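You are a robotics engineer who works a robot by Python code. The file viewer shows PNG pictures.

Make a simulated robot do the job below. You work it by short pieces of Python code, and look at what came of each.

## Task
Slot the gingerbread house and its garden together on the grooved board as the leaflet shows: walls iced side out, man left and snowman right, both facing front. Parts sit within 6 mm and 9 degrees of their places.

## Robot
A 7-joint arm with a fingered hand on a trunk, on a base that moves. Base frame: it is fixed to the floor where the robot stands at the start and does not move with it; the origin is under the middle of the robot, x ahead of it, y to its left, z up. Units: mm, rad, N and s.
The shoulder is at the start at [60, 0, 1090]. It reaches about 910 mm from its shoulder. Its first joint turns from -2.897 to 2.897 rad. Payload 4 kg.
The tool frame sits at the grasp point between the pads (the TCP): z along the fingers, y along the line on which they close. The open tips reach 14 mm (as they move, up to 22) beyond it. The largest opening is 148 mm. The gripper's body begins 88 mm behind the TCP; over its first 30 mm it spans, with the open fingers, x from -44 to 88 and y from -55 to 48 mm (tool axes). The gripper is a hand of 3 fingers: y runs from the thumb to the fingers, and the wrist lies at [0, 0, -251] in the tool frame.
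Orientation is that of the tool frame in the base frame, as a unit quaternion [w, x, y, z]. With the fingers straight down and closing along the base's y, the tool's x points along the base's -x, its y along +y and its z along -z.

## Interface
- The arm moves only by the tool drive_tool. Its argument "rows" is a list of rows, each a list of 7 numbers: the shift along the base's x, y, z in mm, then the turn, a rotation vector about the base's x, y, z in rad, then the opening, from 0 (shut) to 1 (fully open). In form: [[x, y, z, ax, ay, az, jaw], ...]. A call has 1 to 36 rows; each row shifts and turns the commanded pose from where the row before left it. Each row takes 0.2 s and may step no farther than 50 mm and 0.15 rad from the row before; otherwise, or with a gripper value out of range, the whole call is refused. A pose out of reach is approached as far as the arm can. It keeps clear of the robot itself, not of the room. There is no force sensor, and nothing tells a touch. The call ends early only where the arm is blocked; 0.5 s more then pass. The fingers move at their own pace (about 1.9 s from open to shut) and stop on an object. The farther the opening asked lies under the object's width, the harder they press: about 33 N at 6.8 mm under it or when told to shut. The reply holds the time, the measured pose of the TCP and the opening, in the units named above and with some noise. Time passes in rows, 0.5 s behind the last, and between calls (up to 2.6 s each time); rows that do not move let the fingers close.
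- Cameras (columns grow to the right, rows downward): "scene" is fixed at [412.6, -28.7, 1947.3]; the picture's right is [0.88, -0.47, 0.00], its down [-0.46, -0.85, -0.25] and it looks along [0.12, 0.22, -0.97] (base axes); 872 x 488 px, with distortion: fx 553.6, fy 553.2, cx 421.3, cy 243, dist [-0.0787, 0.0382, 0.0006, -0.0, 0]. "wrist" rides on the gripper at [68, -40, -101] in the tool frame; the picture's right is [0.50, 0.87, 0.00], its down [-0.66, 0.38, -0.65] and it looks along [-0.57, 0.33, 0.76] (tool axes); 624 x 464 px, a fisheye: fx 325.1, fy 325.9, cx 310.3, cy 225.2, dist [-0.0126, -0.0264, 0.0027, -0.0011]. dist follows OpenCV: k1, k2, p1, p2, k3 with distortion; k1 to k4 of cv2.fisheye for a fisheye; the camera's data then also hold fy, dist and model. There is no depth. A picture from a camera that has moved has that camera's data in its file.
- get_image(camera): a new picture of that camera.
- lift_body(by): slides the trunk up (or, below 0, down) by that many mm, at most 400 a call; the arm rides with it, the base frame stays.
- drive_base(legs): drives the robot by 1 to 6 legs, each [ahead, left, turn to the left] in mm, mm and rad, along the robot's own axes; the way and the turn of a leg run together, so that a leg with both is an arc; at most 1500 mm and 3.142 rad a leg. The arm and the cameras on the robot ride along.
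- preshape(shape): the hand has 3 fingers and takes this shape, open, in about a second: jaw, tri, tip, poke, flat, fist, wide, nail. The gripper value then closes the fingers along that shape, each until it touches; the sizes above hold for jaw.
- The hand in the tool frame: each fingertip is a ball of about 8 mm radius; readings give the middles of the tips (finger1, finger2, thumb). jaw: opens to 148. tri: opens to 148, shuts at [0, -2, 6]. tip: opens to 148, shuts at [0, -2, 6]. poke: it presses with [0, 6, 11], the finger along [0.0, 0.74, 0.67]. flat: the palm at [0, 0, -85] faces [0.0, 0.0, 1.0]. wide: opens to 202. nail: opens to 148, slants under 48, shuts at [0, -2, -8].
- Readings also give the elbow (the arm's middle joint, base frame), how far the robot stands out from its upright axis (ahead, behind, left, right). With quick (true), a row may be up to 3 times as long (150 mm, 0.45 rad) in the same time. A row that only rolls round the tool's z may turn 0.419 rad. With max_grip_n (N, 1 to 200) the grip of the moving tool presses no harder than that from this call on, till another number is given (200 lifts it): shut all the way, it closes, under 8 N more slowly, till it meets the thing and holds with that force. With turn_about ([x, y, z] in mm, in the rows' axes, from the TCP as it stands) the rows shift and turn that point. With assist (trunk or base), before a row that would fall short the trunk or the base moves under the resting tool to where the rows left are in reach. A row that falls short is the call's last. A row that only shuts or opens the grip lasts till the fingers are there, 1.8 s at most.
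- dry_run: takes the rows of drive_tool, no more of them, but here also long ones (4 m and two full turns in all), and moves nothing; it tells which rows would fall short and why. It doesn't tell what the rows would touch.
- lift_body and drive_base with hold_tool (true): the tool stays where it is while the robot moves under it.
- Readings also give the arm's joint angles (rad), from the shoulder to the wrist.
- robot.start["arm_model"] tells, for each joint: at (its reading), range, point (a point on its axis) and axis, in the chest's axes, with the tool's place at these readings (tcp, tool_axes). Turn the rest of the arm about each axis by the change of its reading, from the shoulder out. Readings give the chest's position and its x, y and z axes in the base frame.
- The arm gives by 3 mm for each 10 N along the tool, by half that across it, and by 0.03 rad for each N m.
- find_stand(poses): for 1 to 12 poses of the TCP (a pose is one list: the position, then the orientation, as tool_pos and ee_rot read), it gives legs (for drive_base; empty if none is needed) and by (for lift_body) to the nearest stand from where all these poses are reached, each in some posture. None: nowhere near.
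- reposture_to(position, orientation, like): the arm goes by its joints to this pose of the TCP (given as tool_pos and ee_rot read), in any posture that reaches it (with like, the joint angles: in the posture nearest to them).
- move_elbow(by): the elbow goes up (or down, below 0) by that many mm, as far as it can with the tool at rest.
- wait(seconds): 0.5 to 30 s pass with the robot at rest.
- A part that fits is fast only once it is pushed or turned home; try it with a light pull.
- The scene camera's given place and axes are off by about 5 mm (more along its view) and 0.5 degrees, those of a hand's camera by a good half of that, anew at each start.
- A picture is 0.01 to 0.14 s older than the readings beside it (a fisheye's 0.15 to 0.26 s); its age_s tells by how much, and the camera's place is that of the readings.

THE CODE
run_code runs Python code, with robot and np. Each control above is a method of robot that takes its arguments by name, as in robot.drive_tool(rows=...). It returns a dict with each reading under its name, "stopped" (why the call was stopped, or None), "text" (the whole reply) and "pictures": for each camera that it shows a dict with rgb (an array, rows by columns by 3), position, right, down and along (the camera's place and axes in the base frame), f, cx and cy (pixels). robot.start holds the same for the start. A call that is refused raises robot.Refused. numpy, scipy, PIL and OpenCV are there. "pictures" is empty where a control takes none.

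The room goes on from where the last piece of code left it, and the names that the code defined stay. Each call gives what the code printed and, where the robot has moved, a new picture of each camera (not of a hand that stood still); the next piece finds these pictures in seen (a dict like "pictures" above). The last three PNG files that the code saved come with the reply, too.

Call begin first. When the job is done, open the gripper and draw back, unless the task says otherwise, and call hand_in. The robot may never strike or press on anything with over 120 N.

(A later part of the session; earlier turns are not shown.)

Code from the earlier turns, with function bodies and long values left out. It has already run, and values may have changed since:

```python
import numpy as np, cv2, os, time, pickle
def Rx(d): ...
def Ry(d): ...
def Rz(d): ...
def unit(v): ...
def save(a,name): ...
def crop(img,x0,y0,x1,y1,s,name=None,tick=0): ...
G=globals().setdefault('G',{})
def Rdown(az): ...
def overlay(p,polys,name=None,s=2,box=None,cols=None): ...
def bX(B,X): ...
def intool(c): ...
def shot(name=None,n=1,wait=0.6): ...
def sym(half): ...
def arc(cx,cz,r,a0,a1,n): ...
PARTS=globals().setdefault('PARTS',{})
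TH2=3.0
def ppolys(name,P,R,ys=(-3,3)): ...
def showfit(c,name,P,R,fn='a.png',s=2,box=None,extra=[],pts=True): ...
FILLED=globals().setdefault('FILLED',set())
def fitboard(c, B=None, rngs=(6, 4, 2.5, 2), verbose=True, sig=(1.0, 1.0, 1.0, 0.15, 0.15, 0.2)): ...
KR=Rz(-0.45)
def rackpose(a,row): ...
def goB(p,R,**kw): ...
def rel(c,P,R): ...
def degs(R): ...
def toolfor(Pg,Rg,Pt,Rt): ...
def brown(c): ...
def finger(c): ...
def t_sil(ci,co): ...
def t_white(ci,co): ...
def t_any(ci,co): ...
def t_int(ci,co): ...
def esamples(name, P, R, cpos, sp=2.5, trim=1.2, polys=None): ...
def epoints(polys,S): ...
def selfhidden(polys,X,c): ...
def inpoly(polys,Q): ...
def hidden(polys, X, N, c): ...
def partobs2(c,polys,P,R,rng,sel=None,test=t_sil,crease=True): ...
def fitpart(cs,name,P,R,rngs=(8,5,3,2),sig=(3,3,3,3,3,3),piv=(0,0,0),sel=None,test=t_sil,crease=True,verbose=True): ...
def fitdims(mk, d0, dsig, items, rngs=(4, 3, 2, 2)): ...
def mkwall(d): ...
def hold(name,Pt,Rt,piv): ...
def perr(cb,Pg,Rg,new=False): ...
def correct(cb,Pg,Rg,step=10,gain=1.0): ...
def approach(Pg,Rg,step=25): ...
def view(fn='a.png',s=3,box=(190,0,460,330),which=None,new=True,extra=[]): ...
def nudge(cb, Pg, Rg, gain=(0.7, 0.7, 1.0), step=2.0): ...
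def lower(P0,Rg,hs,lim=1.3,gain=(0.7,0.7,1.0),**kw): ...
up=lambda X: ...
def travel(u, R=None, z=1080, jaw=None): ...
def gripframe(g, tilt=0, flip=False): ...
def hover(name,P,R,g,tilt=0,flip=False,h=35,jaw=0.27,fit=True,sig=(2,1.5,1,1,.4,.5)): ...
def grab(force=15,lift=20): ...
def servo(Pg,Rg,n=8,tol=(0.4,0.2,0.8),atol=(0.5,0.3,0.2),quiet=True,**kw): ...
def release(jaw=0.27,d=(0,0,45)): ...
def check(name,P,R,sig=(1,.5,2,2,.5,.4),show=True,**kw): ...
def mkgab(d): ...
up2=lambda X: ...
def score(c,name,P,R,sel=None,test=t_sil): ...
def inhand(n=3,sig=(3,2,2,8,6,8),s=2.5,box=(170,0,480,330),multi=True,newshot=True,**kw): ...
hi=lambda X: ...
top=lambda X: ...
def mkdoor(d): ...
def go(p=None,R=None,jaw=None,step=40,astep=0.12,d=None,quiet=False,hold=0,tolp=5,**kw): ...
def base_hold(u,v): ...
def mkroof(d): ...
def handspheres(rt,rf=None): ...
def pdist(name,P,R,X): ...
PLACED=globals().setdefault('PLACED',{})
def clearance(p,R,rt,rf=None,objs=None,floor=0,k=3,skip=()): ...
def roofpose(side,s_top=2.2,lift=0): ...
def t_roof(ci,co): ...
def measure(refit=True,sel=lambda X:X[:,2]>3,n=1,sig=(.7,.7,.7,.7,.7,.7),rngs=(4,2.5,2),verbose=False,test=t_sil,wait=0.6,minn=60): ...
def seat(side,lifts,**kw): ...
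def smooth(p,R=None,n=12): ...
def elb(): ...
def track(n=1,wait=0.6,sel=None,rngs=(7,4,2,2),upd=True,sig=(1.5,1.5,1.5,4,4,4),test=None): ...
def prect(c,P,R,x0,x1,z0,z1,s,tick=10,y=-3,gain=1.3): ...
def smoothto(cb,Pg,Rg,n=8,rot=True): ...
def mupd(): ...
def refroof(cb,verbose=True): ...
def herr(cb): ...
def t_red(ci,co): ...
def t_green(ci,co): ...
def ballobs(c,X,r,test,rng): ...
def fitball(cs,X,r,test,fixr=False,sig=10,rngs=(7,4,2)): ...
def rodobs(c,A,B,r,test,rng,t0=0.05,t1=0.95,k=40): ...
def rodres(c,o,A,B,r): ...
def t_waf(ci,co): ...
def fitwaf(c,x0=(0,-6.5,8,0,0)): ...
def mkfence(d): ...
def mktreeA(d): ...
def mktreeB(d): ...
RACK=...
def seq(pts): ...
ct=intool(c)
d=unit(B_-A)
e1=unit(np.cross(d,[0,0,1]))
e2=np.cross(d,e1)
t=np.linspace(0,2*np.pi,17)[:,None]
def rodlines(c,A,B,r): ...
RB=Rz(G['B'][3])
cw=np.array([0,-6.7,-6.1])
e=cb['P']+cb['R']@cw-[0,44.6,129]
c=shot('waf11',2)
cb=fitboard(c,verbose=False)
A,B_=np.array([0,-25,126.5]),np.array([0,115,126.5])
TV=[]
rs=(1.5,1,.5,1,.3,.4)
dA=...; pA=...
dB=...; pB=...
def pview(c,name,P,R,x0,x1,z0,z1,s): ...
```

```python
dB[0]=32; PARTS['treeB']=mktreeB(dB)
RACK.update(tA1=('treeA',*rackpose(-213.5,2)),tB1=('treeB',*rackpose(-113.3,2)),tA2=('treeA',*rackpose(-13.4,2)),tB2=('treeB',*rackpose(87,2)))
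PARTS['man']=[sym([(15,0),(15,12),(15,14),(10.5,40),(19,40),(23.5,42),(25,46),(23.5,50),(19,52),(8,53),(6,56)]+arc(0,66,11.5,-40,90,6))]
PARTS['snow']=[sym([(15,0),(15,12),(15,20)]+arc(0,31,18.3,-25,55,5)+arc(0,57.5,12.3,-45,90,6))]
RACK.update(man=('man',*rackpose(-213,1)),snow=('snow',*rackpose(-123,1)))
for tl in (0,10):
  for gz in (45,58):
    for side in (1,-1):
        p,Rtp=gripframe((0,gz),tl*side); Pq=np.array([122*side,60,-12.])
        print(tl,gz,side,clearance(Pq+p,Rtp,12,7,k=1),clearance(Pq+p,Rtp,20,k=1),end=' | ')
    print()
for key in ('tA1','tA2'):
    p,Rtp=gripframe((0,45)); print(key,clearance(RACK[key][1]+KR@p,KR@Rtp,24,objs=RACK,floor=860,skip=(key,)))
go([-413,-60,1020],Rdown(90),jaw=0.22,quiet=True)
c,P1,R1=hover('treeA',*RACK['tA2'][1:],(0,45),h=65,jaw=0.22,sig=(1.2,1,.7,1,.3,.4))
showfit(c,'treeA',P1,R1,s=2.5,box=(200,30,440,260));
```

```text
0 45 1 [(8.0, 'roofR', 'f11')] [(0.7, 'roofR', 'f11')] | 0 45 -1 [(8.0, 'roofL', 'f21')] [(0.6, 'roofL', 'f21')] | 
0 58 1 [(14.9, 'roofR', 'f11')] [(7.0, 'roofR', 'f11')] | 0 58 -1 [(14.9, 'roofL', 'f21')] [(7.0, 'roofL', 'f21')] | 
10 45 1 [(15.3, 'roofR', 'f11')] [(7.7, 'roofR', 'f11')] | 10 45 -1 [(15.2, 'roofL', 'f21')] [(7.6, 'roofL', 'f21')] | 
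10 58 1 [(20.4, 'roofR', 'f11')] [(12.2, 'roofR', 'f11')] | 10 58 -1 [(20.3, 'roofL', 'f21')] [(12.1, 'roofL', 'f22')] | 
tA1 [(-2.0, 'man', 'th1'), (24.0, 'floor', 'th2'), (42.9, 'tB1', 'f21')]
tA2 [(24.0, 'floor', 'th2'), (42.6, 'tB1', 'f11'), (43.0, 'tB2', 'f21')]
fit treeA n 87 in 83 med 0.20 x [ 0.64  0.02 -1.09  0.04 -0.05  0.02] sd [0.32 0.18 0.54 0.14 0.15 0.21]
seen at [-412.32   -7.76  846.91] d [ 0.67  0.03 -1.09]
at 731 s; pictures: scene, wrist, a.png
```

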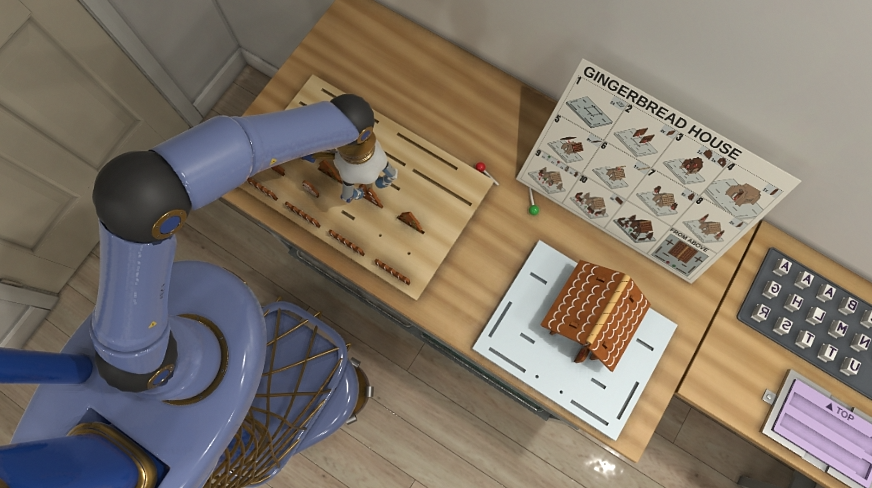

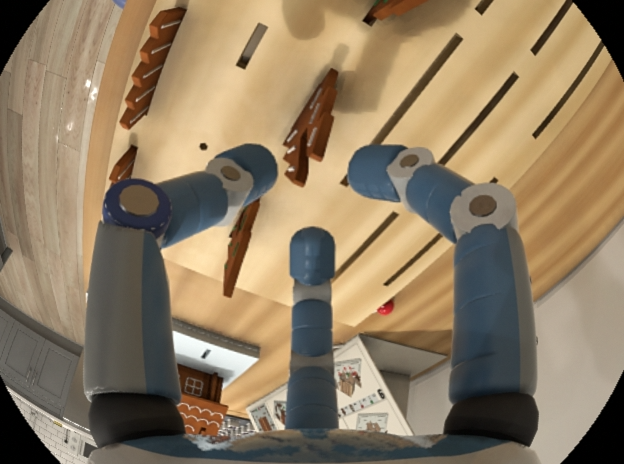

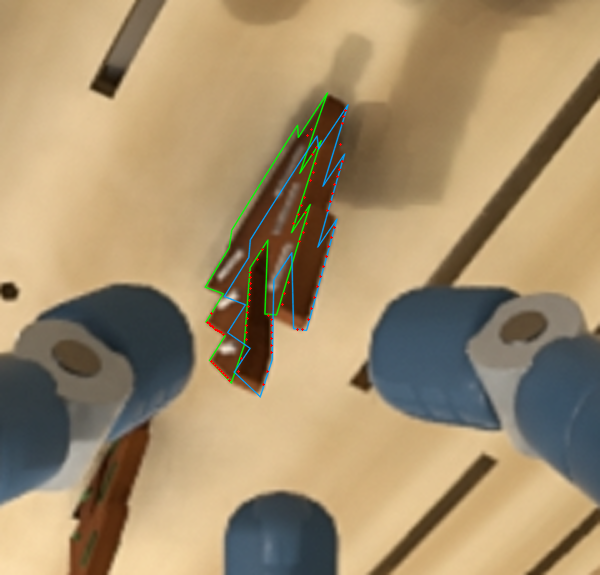

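```python
c,P1,R1=hover('treeA',*RACK['tA2'][1:],(0,45),tilt=10,h=62,jaw=0.22,sig=(1.2,1,.7,1,.3,.4))
grab(force=15); del RACK['tA2']
travel(100,z=1060)
p,Rtp=gripframe((0,45),10)
goB([125,10,200],Rtp,quiet=True); goB([128,25,85],Rtp)
inhand(s=3.5,box=(220,60,420,290),sig=(1.5,1.5,1.5,8,4,8))
```

```text
fit treeA n 87 in 80 med 0.27 x [ 0.92 -0.57 -0.83  0.2  -0.09 -0.21] sd [0.3  0.2  0.57 0.17 0.23 0.21]
seen at [-412.02   -8.27  847.17] d [ 0.97 -0.47 -0.83]
grip 5.4 [[6.3, 5.7, 4.0], [-6.3, 6.2, 5.3], [-0.3, -10.6, 5.9]]
base (array([  99.76, -513.95]), np.float64(-0.321856668814936)) [ 103.37  -57.34 1057.7 ]
 p [213.53  -4.33 944.9 ] err [0.76 1.08 0.39] rot [-0.21  0.28  0.13] w 4.5 
4.5 [[6.3, 5.7, 4.0], [-5.2, 6.5, 5.0], [-0.3, -10.6, 5.9]]
scores [46, 46, 46, 46, 46, 46]
fit treeA n 66 in 62 med 0.14 x [ 0.45  0.3  -0.52 -0.33  0.33 -0.04] sd [0.37 0.2  0.53 0.2  0.26 0.21]
grip point in tool [-1.09 -1.85  4.79] turn [ 3.   -0.04 -0.4 ]
at 748 s; pictures: scene, wrist, a.png
```

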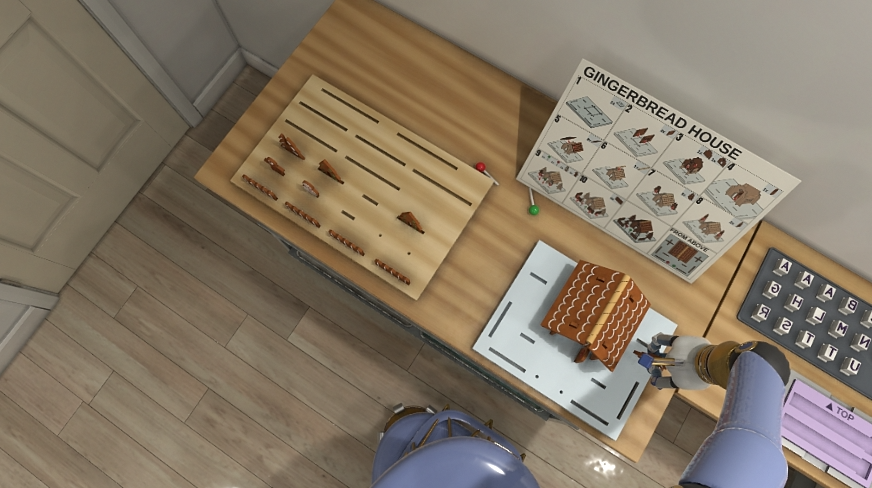

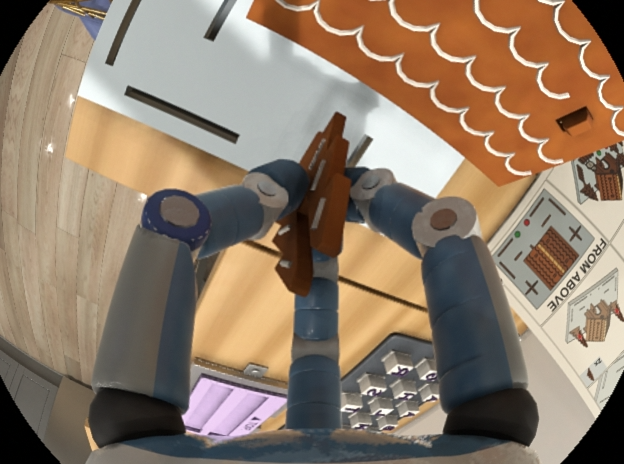

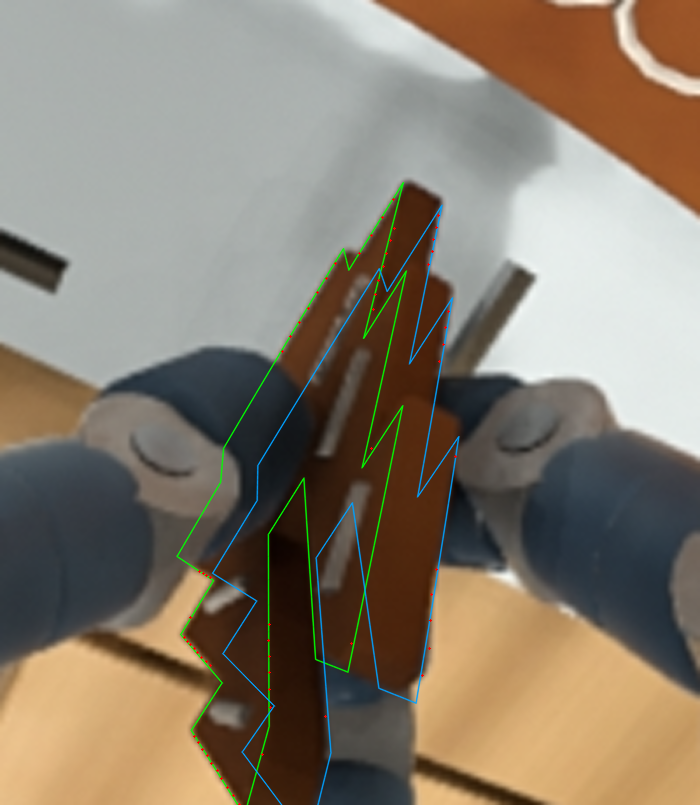

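```python
lib18 = r'''
def esamples(name,P,R,cpos,sp=2.5,trim=1.2,polys=None):
    c=(np.asarray(cpos)-P)@R; s=np.sign(c[1]); out=[]
    for j,poly in enumerate(polys or PARTS[name]):
        E=np.roll(poly,-1,0)-poly; Ls=np.linalg.norm(E,axis=1); Ds=E/Ls[:,None]; Hs=np.sum((c[[0,2]]-poly)*np.stack([Ds[:,1],-Ds[:,0]],1),1)
        for i in range(len(poly)):
            L=Ls[i]; h=Hs[i]; k=max(1,int((L-2*trim)/sp))
            for t in (min(trim,L/2)+(np.arange(k)+.5)/k*max(L-2*trim,0))/L:
                if h>0:
                    out.append((j,i,t,-s*TH2,1))
                    if h>12: out.append((j,i,t,s*TH2,2))
                else: out.append((j,i,t,s*TH2,0))
            convex=Ds[i-1,0]*Ds[i,1]-Ds[i-1,1]*Ds[i,0]>0.5
            if convex and (h>0)!=(Hs[i-1]>0):
                for y in (-1.5,-0.5,0.5,1.5): out.append((j,i,0,y,-1) if h>0 else (j,(i-1)%len(poly),1,y,-2))
    return np.array(out)
def epoints(polys,S):
    off=np.cumsum([0]+[len(p) for p in polys]); A=np.vstack(polys); Bp=np.vstack([np.roll(p,-1,0) for p in polys])
    k=off[S[:,0].astype(int)]+S[:,1].astype(int); a,b=A[k],Bp[k]; q=a+(b-a)*S[:,2:3]; d=(b-a)/np.linalg.norm(b-a,axis=1)[:,None]; z=0*S[:,3]
    X=np.stack([q[:,0],S[:,3],q[:,1]],1); D=np.stack([d[:,0],z,d[:,1]],1)
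    N=np.where((S[:,4]==1)[:,None],np.stack([z,-np.sign(S[:,3]),z],1),np.stack([-d[:,1],z,d[:,0]],1))
    N=np.where((S[:,4]==-1)[:,None],D,N); N=np.where((S[:,4]==-2)[:,None],-D,N)
    D=np.where((S[:,4]<0)[:,None],np.array([0,1.,0]),D)
    return X,D,N
def insert(P0,Rg,key=None,sel=lambda X:X[:,2]>13,minn=40,from_=(0,0,15),tol=(.35,.2,.8),atol=(.6,.5,.5)):
    P0=np.asarray(P0,float); kw=dict(minn=minn,sel=sel,rngs=(3,2,2))
    approach(P0+from_,Rg); cb=measure(**kw); correct(cb,P0+[0,0,3],Rg)
    return servo(P0+[0,0,3],Rg,n=10,tol=tol,atol=atol,**kw) and lower(P0,Rg,[1,-1.5,-4],**kw)
def finish(P0,Rg,hs=(-7.5,-11.5),sel=lambda X:X[:,2]>15,minn=30):
    return lower(np.asarray(P0,float),Rg,hs,minn=minn,sel=sel,rngs=(3,2,2))
'''
open('lib18.py','w').write(lib18); exec(lib18)
inhand(newshot=False,multi=False,s=3.5,box=(220,60,420,290),sig=(1.5,1.5,1.5,8,4,8))
P0=np.array([122,60,0.]); Rg=np.eye(3)
pt,Rt_=toolfor(P0-[0,0,12],Rg,G['Pt'],G['Rt']); print(clearance(pt,Rt_,11,7,k=2),clearance(pt,Rt_,20,k=2))
ok=insert(P0,Rg); print(ok)
view(s=3,box=(230,40,420,260),which=['treeR'],new=False)
```

```text
4.5 [[6.3, 5.7, 4.0], [-5.2, 6.5, 5.0], [-0.3, -10.6, 5.9]]
scores [51]
fit treeA n 80 in 71 med 0.18 x [-0.02  0.02  0.06 -0.01 -0.01  0.02] sd [0.14 0.08 0.25 0.11 0.14 0.18]
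grip point in tool [ 0.57 -2.67  3.21] turn [ 3.67 -0.78  0.04]
[(14.9, 'roofR', 'f11'), (20.6, 'floor', 'f22')] [(7.2, 'roofR', 'f11'), (18.1, 'floor', 'f22')]
 servo 0 err [ 0.16 -0.07 -0.16] [ 0.04 -0.07  0.21] slip [-0.27 -0.22  0.26 -0.21  0.18 -0.19] nb 62
 h 1 err [0.1  0.12 0.19] [ 0.05 -0.1   0.21] slip [-0.18 -0.11  0.27 -0.01  0.   -0.19] part [-0.07  0.01  0.46]
 h -1.5 err [ 0.13  0.42 -0.25] [ 0.02 -0.05  0.18] slip [-0.3  -0.23  0.14 -0.3   0.31 -0.28] part [-0.17  0.19 -0.11]
 h -4 err [-0.17 -0.39  0.24] [-0.   -0.05  0.17] slip [-0.26  0.06  0.24  0.19  0.09 -0.37] part [-0.42 -0.33  0.48]
True
at 755 s; pictures: scene, wrist, a.png
```

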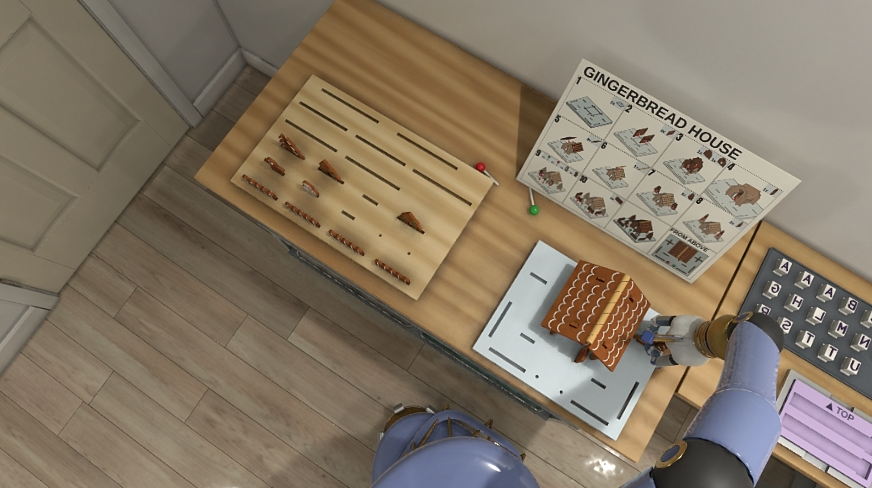

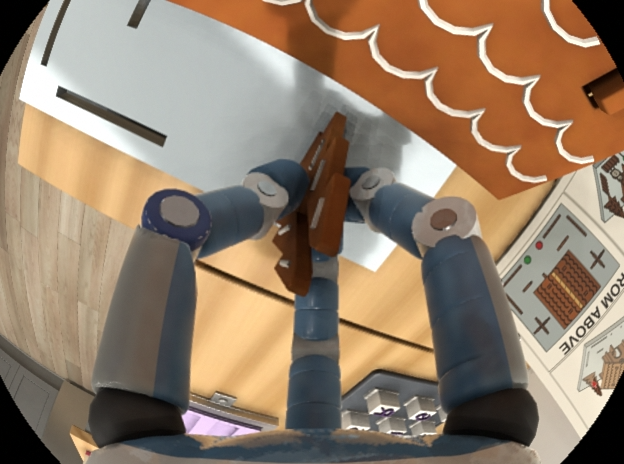

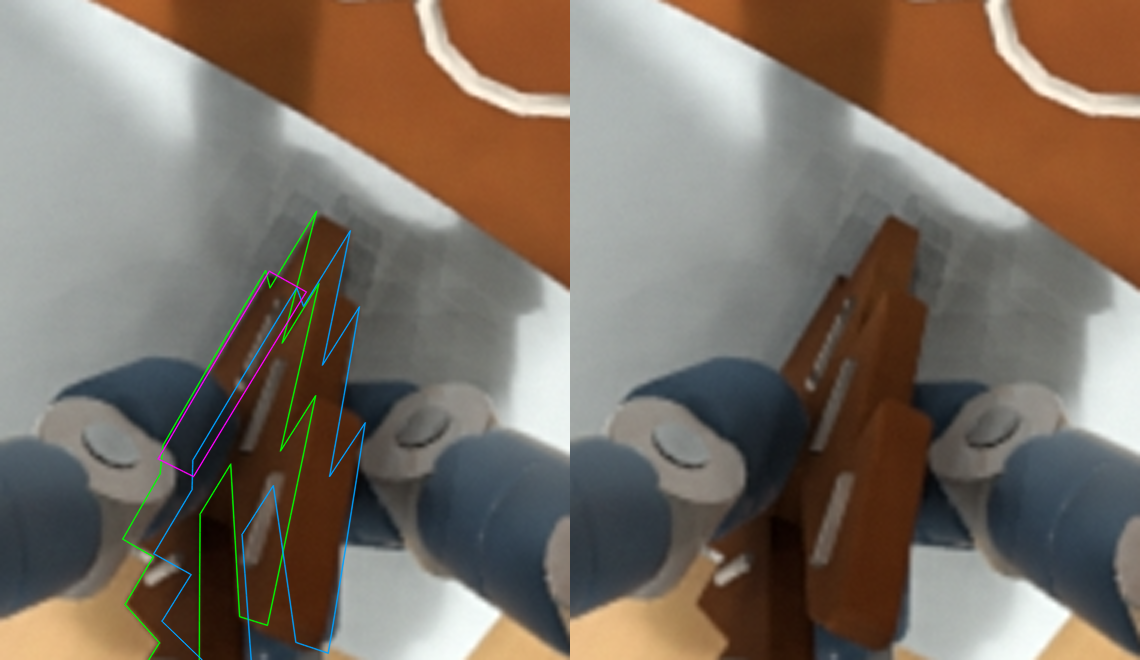

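```python
ok=finish(P0,Rg)
if ok:
    release(jaw=0.17,d=(0,0,70)); FILLED.add('treeR'); PLACED['tAR']=('treeA',P0-[0,0,12],Rg); check('treeA',P0-[0,0,12],Rg,show=False,sig=(1,.5,2,3,1,1))
    for gz in (45,47):
        for r_ in (20,22):
            p,Rtp=gripframe((0,gz),-10); print(gz,r_,clearance(RACK['tA1'][1]+KR@p,KR@Rtp,r_,objs=RACK,floor=860,skip=('tA1',),k=1))
    travel(-540,Rdown(90),z=1060)
    c,P1,R1=hover('treeA',*RACK['tA1'][1:],(0,46),tilt=-10,h=62,jaw=0.17,sig=(1.2,1,.7,1,.3,.4))
    showfit(c,'treeA',P1,R1,s=2.5,box=(200,30,440,260));
```

```text
h -7.5 err [-0.16 -0.16 -0.13] [-0.   -0.07  0.19] slip [-0.05 -0.    0.02  0.    0.05 -0.12] part [-0.2  -0.16 -0.11]
 h -11.5 err [-0.19  0.09  0.53] [-0.03 -0.02  0.17] slip [ 0.09  0.21 -0.24  0.04  0.1  -0.53] part [-0.1   0.3   0.29]
fit treeA n 88 in 77 med 0.25 x [-0.75  0.1  -1.71 -0.35  0.79 -0.78] sd [0.33 0.22 0.75 0.17 0.3  0.25]
placed [121.25  60.1  -13.71] [-0.35  0.79 -0.78]
45 20 [(0.5, 'man', 'th1')]
45 22 [(-0.5, 'man', 'th1')]
47 20 [(1.8, 'man', 'th1')]
47 22 [(0.6, 'man', 'th1')]
base (array([-546.09, -509.22]), np.float64(-0.09267355076260651)) [-548.25  -58.31 1059.8 ]
fit treeA n 103 in 95 med 0.10 x [-0.38  0.1  -0.56  0.12 -0.13  0.1 ] sd [0.22 0.11 0.34 0.13 0.14 0.17]
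seen at [-613.39   -6.06  847.44] d [-0.31  0.16 -0.56]
at 772 s; pictures: scene, wrist, a.png
```

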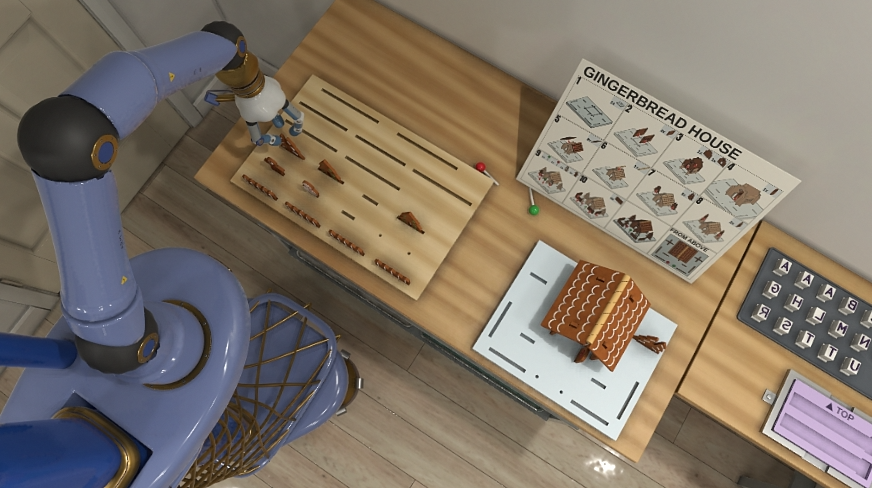

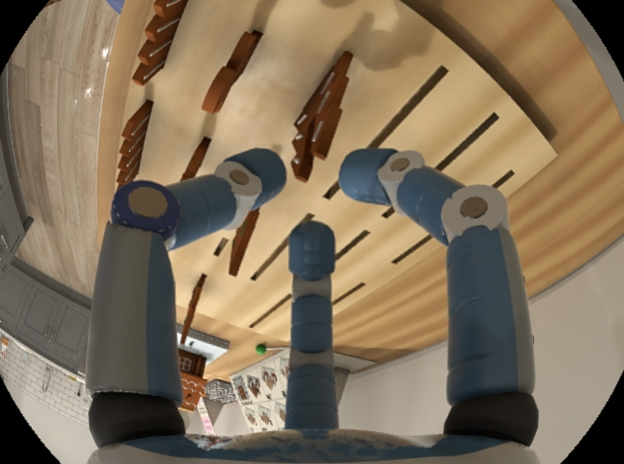

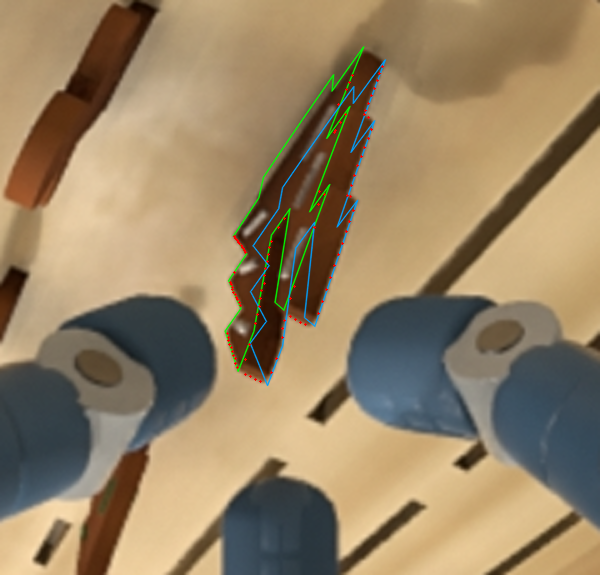

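```python
name,P1,R1,p,Rtp,g=G['want']; G['want']=(name,P1+[0,0.8,0],R1,p,Rtp,g)
grab(force=15); del RACK['tA1']
travel(-60,z=1060)
goB([-128,10,200],Rtp,quiet=True); goB([-132,25,85],Rtp)
inhand(s=3.5,box=(220,40,420,290),sig=(1.5,1.5,1.5,8,4,8))
```

```text
grip 7.2 [[5.3, 4.7, 4.6], [-6.9, 4.0, 5.2], [0.5, -11.7, 4.9]]
base (array([ -57.04, -516.65]), np.float64(0.021918008263558237)) [ -59.99  -64.71 1061.1 ]
 p [-45.34  -2.88 943.6 ] err [ 1.86 -1.7  -0.91] rot [-0.22  0.01  0.15] w 7.2 
7.2 [[5.2, 3.8, 4.2], [-5.2, 4.2, 5.3], [0.5, -11.7, 4.9]]
scores [38, 38, 38, 38, 38, 38]
fit treeA n 56 in 54 med 0.13 x [ 0.01  0.02 -0.02 -0.02  0.01 -0.05] sd [0.16 0.09 0.22 0.08 0.23 0.14]
grip point in tool [-0.13 -3.82  3.92] turn [ 2.15 -2.39 -0.4 ]
at 786 s; pictures: scene, wrist, a.png
```

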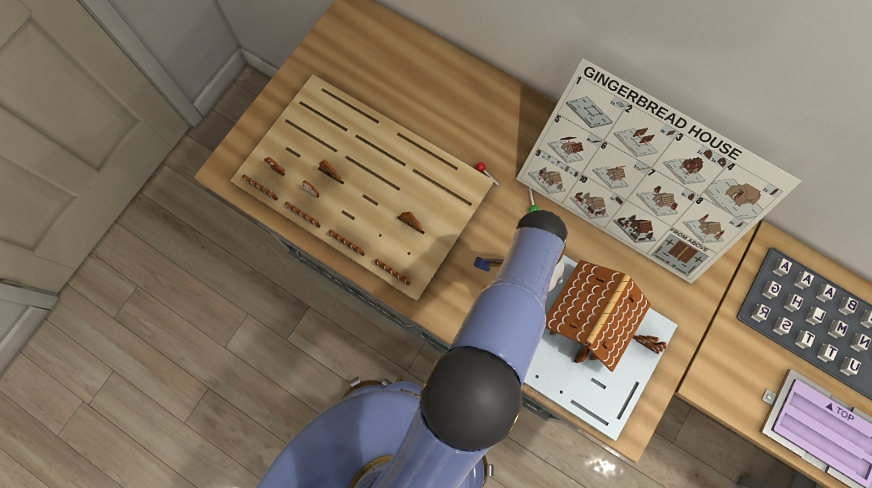

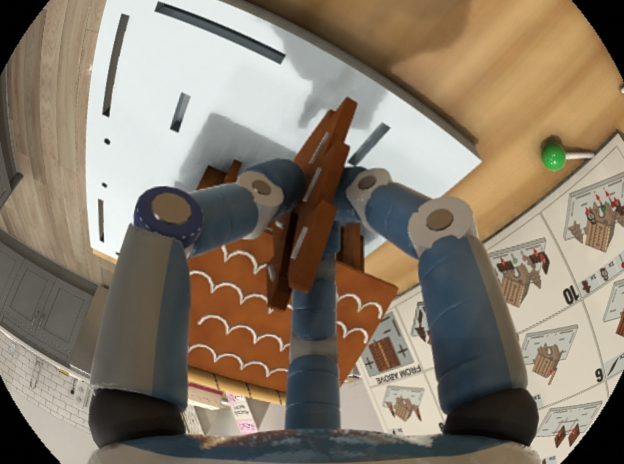

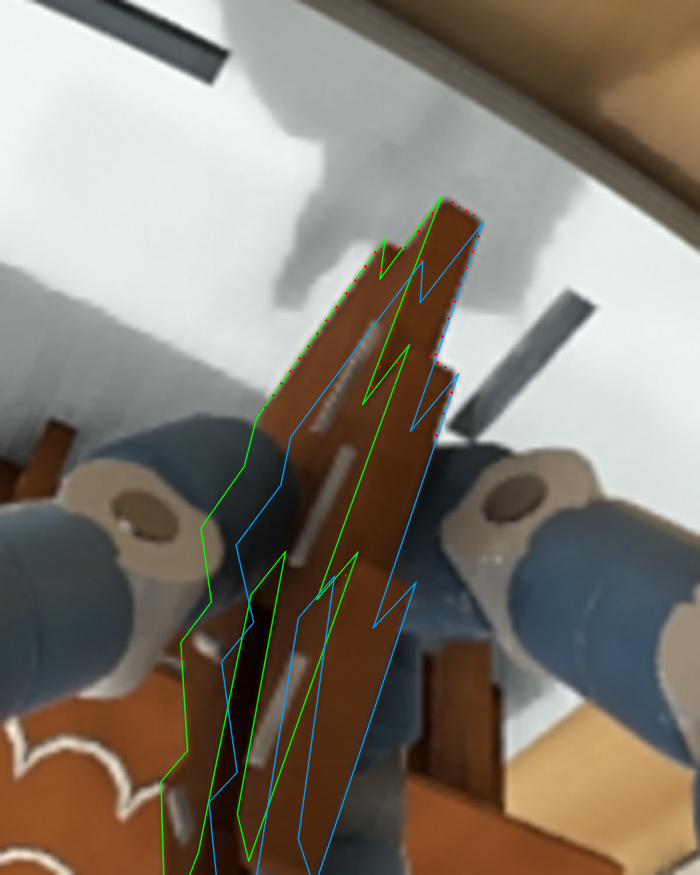

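```python
P0=np.array([-122,60,0.]); Rg=np.eye(3)
ok=insert(P0,Rg) and finish(P0,Rg)
if ok:
    release(jaw=0.17,d=(0,0,70)); FILLED.add('treeL'); PLACED['tAL']=('treeA',P0-[0,0,12],Rg); check('treeA',P0-[0,0,12],Rg,show=False,sig=(1,.5,2,3,1,1))
    travel(-330,Rdown(90),z=1060)
    c,P1,R1=hover('treeB',*RACK['tB2'][1:],(0,64),h=50,jaw=0.2,sig=(1.2,1,.7,1,.3,.4))
    showfit(c,'treeB',P1,R1,s=2.5,box=(200,30,440,260));
else: view(s=3,box=(230,40,420,260),which=['treeL'],new=False)
```

```text
servo 7 err [-0.19 -0.05  0.05] [-0.31  0.03  0.13] slip [ 0.28  0.36 -0.37  0.16 -0.08  0.19] nb 211
 h 1 err [-0.33  0.06 -0.16] [-0.28  0.01  0.14] slip [ 0.25  0.3  -0.3   0.13 -0.08  0.13] part [-0.08  0.37 -0.46]
 h -1.5 err [-0.41  0.15  0.42] [-0.29  0.02  0.14] slip [ 0.27  0.37 -0.23  0.16 -0.12  0.31] part [-0.14  0.52  0.19]
 h -4 err [ 0.02 -0.36 -0.67] [-0.24 -0.01  0.13] slip [-0.14  0.56  0.14  0.54  0.05  0.24] part [-0.12  0.2  -0.54]
 h -7.5 err [0.72 0.36 0.81] [-0.26  0.01  0.13] slip [ 0.15  0.2  -0.15 -0.01 -0.05  0.2 ] part [0.87 0.55 0.67]
 h -11.5 err [-0.5  -0.07 -0.52] [-0.25 -0.03  0.13] slip [-0.06 -0.1   0.08 -0.11 -0.16 -0.01] part [-0.56 -0.17 -0.44]
fit treeA n 92 in 85 med 0.14 x [-0.21  0.14 -0.55 -0.   -0.18  0.31] sd [0.31 0.17 0.56 0.14 0.19 0.26]
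placed [-122.21   60.14  -12.55] [-0.   -0.18  0.31]
base (array([-329.16, -508.36]), np.float64(0.0792137877766406)) [-328.69  -56.06 1059.6 ]
fit treeB n 81 in 73 med 0.12 x [ 0.6   0.12 -0.25  0.29 -0.04 -0.09] sd [0.33 0.22 0.62 0.16 0.11 0.3 ]
seen at [-311.97   -8.32  847.75] d [ 0.62  0.26 -0.25]
at 815 s; pictures: scene, wrist, a.png
```

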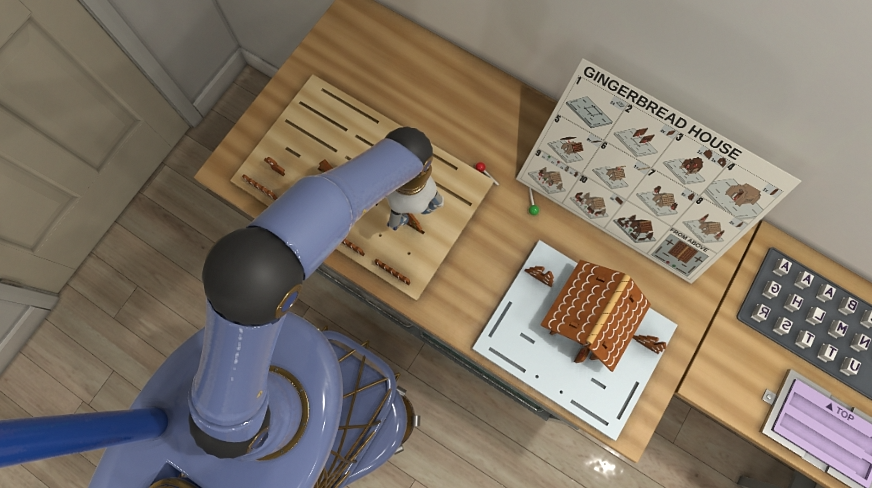

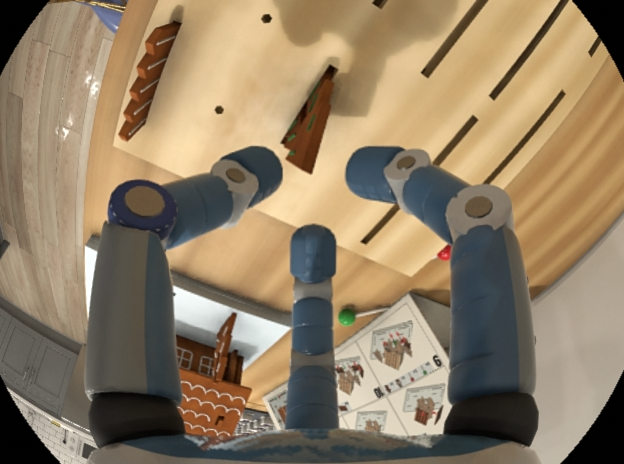

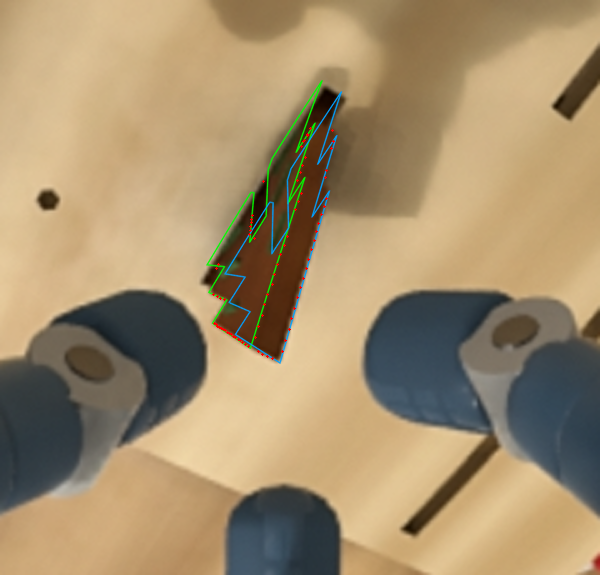

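```python
grab(force=15); del RACK['tB2']
travel(100,z=1080)
goB([122,-40,220],Rdown(180),quiet=True); goB([115,-45,130],Rdown(180))
inhand(s=3.5,box=(220,40,420,290),sig=(1.5,1.5,1.5,8,4,8))
Rg=Rz(90)
for L in (20,22,24,26):
    pt,Rt_=toolfor(np.array([122,60,L]),Rg,G['Pt'],G['Rt']); print(L,clearance(pt,Rt_,11.5,7,k=1),clearance(pt,Rt_,20,k=1))
```

```text
grip 5.8 [[5.4, 5.0, 5.5], [-6.3, 4.8, 3.5], [0.1, -11.2, 6.1]]
base (array([  96.65, -521.04]), np.float64(-0.37915244832801837)) [  97.37  -68.31 1079.6 ]
 p [197.64 -73.4  989.5 ] err [-0.99  1.8  -0.01] rot [ 0.08 -0.14 -0.07] w 5.1 
5.1 [[5.4, 5.0, 5.5], [-6.3, 4.8, 3.5], [0.1, -11.2, 6.1]]
scores [47, 47, 45, 45, 45, 45]
fit treeB n 86 in 74 med 0.18 x [ 0.88  0.54 -0.2  -0.38  0.79  0.45] sd [0.36 0.13 0.5  0.1  0.22 0.19]
grip point in tool [-0.62 -2.95  4.1 ] turn [3.99 0.73 0.34]
20 [(-4.6, 'tAR', 'th2')] [(1.9, 'tAR', 'th2')]
22 [(-2.6, 'tAR', 'f22')] [(2.8, 'tAR', 'th2')]
24 [(-0.9, 'tAR', 'f22')] [(4.0, 'tAR', 'th2')]
26 [(0.9, 'tAR', 'f22')] [(5.4, 'tAR', 'th2')]
at 830 s; pictures: scene, wrist, a.png
```

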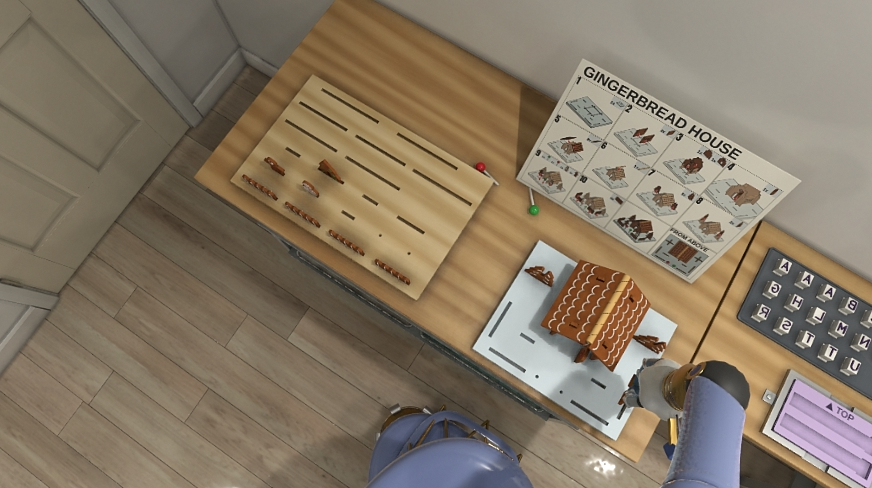

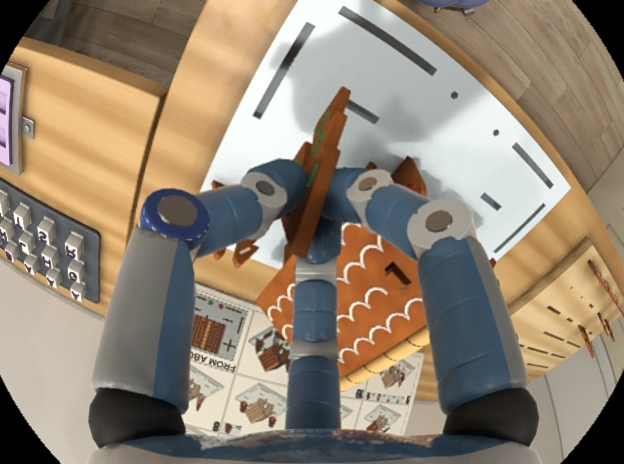

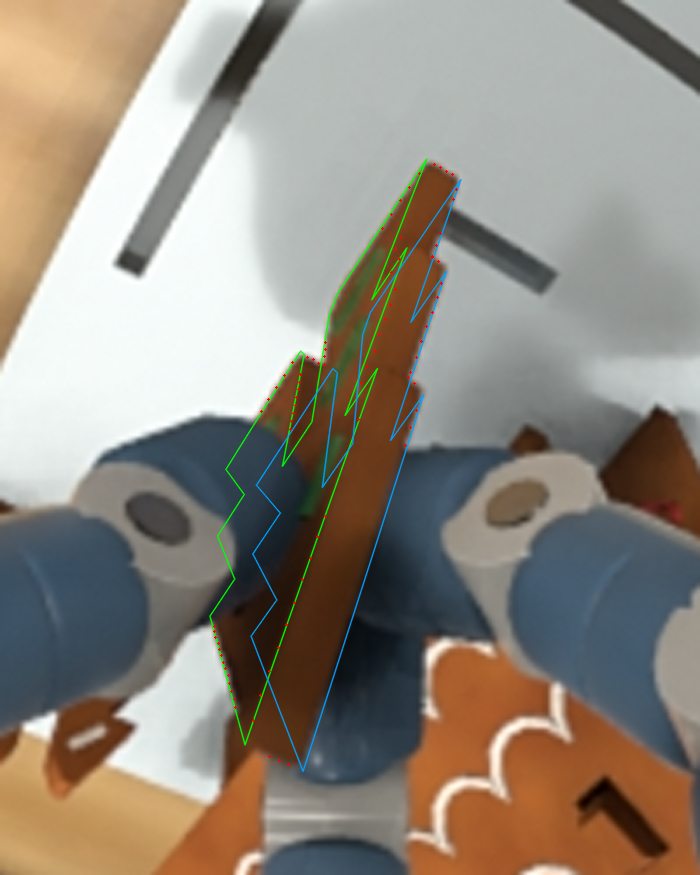

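```python
P0=np.array([122,60,0.]); kw=dict(minn=30,sel=None,rngs=(3,2,2))
go(d=[0,0,35],quiet=True); approach(P0+[0,0,95],Rg); cb=measure(verbose=True,**kw)
PA,RA=fitpart(cb,*PLACED['tAR'],piv=(0,0,70),sig=(1,1,.5,1,.5,.7),sel=up,rngs=(4,3,2)); print(PA+RA@[0,0,70])
correct(cb,P0+[0,0,84],Rg); servo(P0+[0,0,84],Rg,tol=(.5,.4,1),atol=(.6,.5,.5),**kw)
view(s=3,box=(230,40,420,260),extra=ppolys(*PLACED['tAR']),new=False)
```

```text
board n 150 in 150 med 0.06 x [-0.94 -0.62  0.38 -0.02  0.03  0.  ] sd [0.25 0.38 0.24]
fit treeB n 85 in 72 med 0.21 x [ 0.05 -0.02 -0.07  0.19  0.05 -0.11] sd [0.28 0.11 0.38 0.09 0.18 0.16]
fit treeA n 92 in 78 med 0.16 x [-0.12 -0.23  0.26  0.05 -0.04 -0.56] sd [0.08 0.18 0.43 0.16 0.17 0.32]
[121.88  59.77  58.26]
 servo 5 err [-0.4   0.   -0.06] [-0.35 -0.17 -0.28] slip [-0.03  0.17  0.04  0.19 -0.   -0.13] nb 138
at 840 s; pictures: scene, wrist, a.png
```

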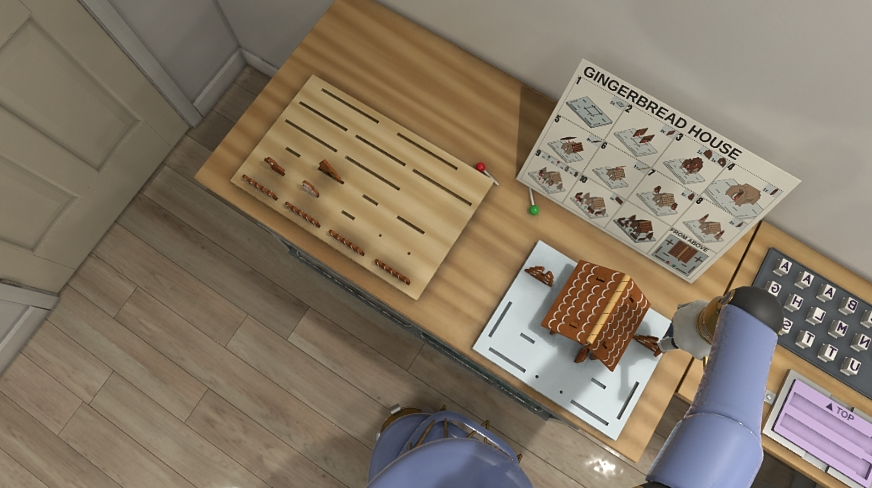

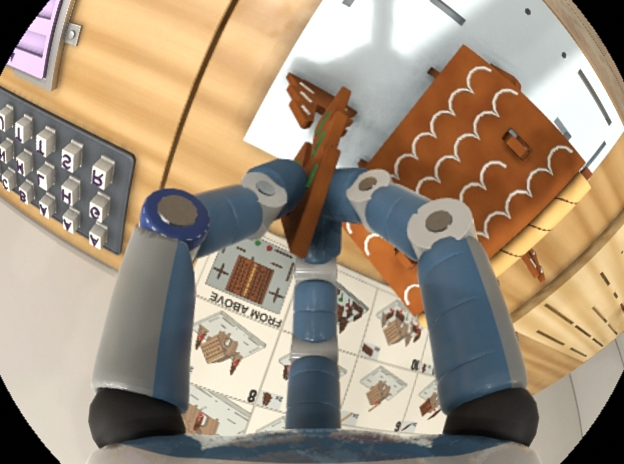

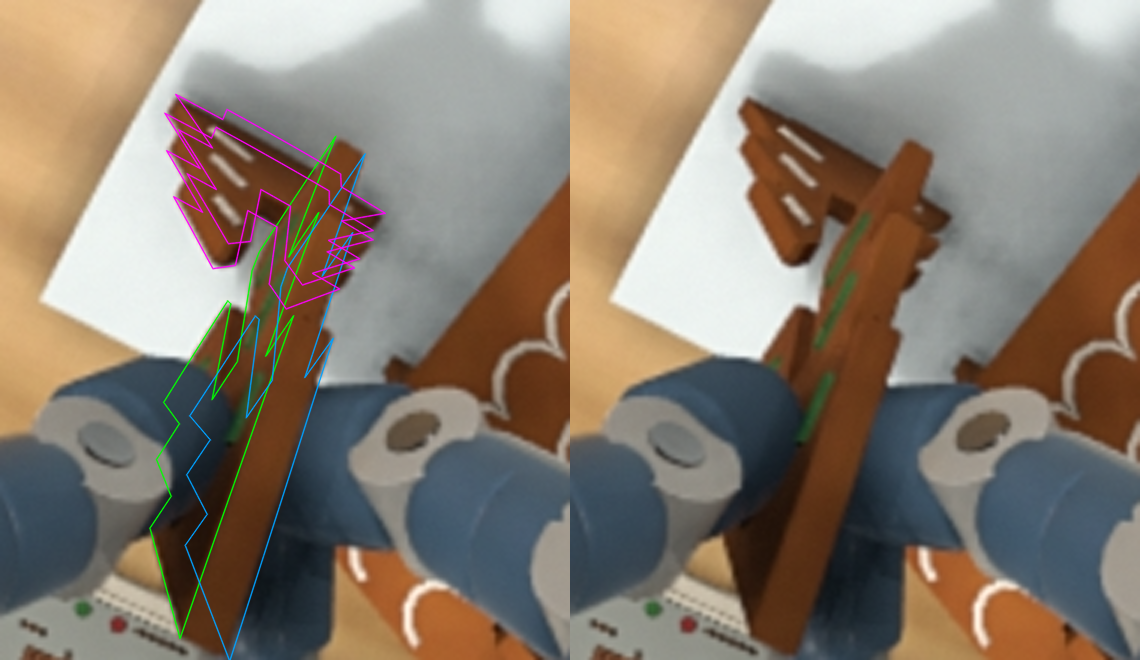

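```python
ok=lower(P0,Rg,[72,58,44,38,34,30,26],**kw)
if ok:
    go(jaw=0.17,quiet=True); robot.wait(seconds=0.5); go(d=[0,0,45],step=10,quiet=True)
    c=shot(None,2); cb=fitboard(c,verbose=False); G['cb']=cb
    P1,R1=fitpart(cb,'treeB',P0,Rg,piv=(0,0,40),sig=(1,1,2,3,3,8),rngs=(5,3,2)); print(P1,degs(Rg.T@R1))
    save(np.hstack([overlay(cb,ppolys('treeB',P0,Rg),None,3.5,(250,40,400,220)),crop(cb['rgb'],250,40,400,220,3.5)]),'a.png')
else: view(s=3,box=(230,40,420,260),extra=ppolys(*PLACED['tAR']),new=False)
```

```text
h 72 err [-0.38  0.03 -0.17] [-0.33 -0.19 -0.27] slip [-0.02  0.19  0.07  0.18 -0.   -0.19] part [-0.4   0.22 -0.1 ]
 h 58 err [-0.35 -0.21 -0.5 ] [-0.33 -0.14 -0.26] slip [ 0.02  0.22 -0.05  0.21 -0.01 -0.16] part [-0.33  0.01 -0.56]
 h 44 err [-0.63  0.25  0.4 ] [-0.34 -0.21 -0.28] slip [-0.05  0.3   0.21  0.3  -0.06  0.14] part [-0.68  0.56  0.61]
 h 38 err [0.05 0.01 0.14] [-0.36 -0.17 -0.26] slip [-0.05  0.31  0.2   0.3  -0.05  0.12] part [-0.    0.32  0.33]
 h 34 err [-0.6  -0.54 -0.4 ] [-0.3  -0.21 -0.26] slip [-0.04  0.26  0.13  0.24 -0.02  0.01] part [-0.64 -0.28 -0.27]
 h 30 err [0.61 0.09 0.22] [-0.3  -0.14 -0.21] slip [-0.05  0.35  0.36  0.35 -0.14  0.28] part [0.56 0.45 0.58]
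 h 26 err [-0.13  0.02  0.04] [-0.39 -0.17 -0.25] slip [-0.05  0.27  0.21  0.26 -0.06  0.02] part [-0.19  0.29  0.25]
fit treeB n 56 in 49 med 0.07 x [ 0.6  -0.03  0.31 -0.12 -0.2  -0.27] sd [0.28 0.15 0.71 0.14 0.18 0.34]
[122.11  60.74   0.31] [-0.12 -0.2  -0.27]
at 856 s; pictures: scene, wrist, a.png
```

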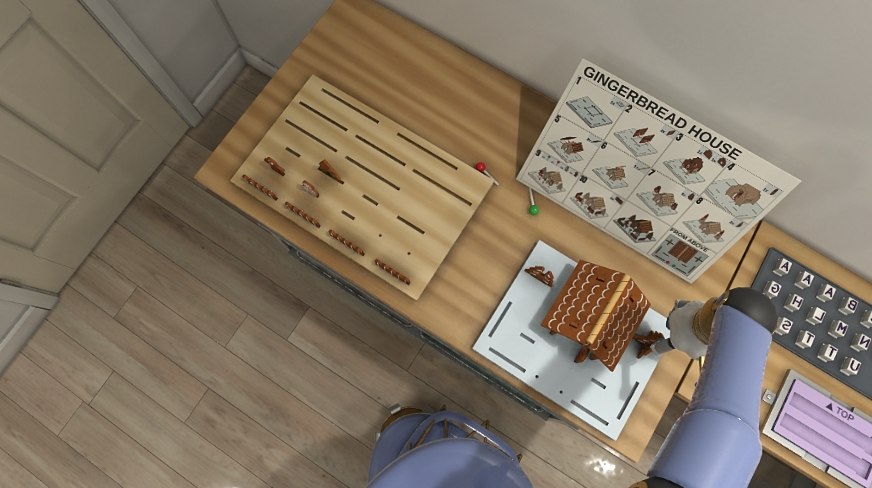

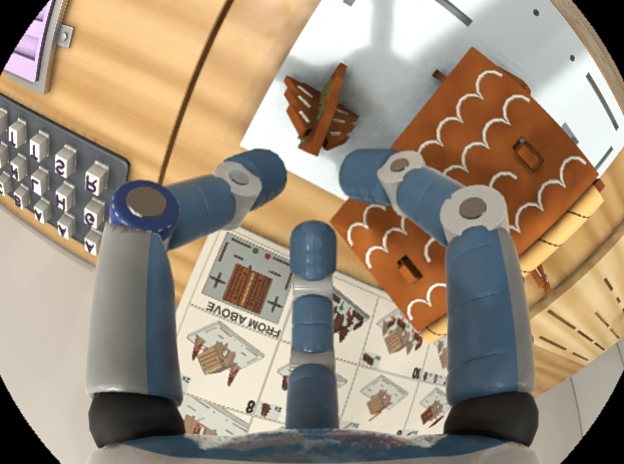

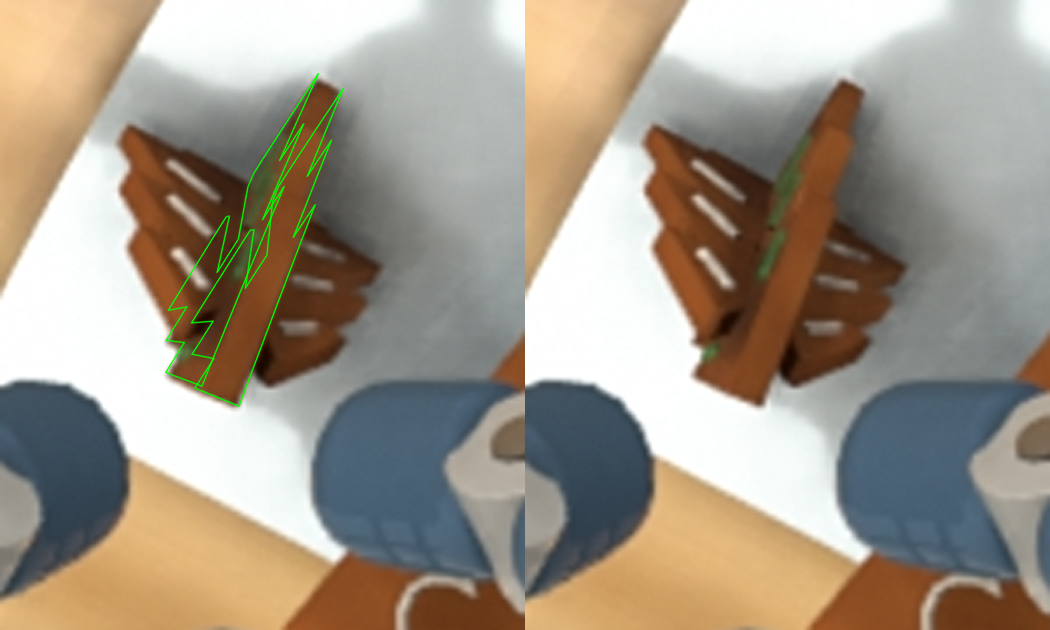

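```python
PLACED['tBR']=('treeB',P0.copy(),Rg)
p,Rtp=gripframe((0,64)); print(clearance(RACK['tB1'][1]+KR@p,KR@Rtp,23,objs=RACK,floor=860,skip=('tB1',),k=1))
travel(-480,Rdown(90),z=1080)
c,P1,R1=hover('treeB',*RACK['tB1'][1:],(0,64),h=50,jaw=0.2,sig=(1.2,1,.7,1,.3,.4))
assert np.abs(P1-RACK['tB1'][1]).max()<2.5
grab(force=15); del RACK['tB1']
travel(-60,z=1080)
goB([-122,-40,220],Rdown(180),quiet=True); goB([-118,-35,130],Rdown(180))
inhand(s=3,box=(220,40,420,290),sig=(1.5,1.5,1.5,8,4,8))
```

```text
[(13.8, 'snow', 'th1')]
base (array([-482.78, -514.59]), np.float64(0.136509567289723)) [-480.9   -54.13 1080.4 ]
fit treeB n 77 in 69 med 0.11 x [-0.67 -0.31  0.4   0.1  -0.12  0.19] sd [0.25 0.19 0.49 0.15 0.12 0.32]
seen at [-513.5    -7.27  848.4 ] d [-0.61 -0.25  0.4 ]
grip 8.7 [[5.7, 4.4, 3.8], [-5.3, 3.6, 3.7], [-0.2, -13.1, 5.0]]
base (array([ -53.16, -514.48]), np.float64(-0.14996933027568887)) [ -55.45  -61.77 1079.2 ]
 p [-34.95 -61.11 989.  ] err [-0.77  0.29 -0.51] rot [-0.22  0.06  0.04] w 8.7 
8.7 [[5.7, 4.4, 3.8], [-5.3, 3.6, 3.7], [-0.2, -13.1, 5.0]]
scores [40, 40, 40, 40, 40, 39]
fit treeB n 85 in 71 med 0.17 x [ 0.67  0.49 -0.37 -0.37  0.53  0.26] sd [0.36 0.17 0.49 0.11 0.22 0.19]
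grip point in tool [ 0.06 -4.23  4.41] turn [ 3.05 -0.8  -0.14]
at 884 s; pictures: scene, wrist, a.png
```

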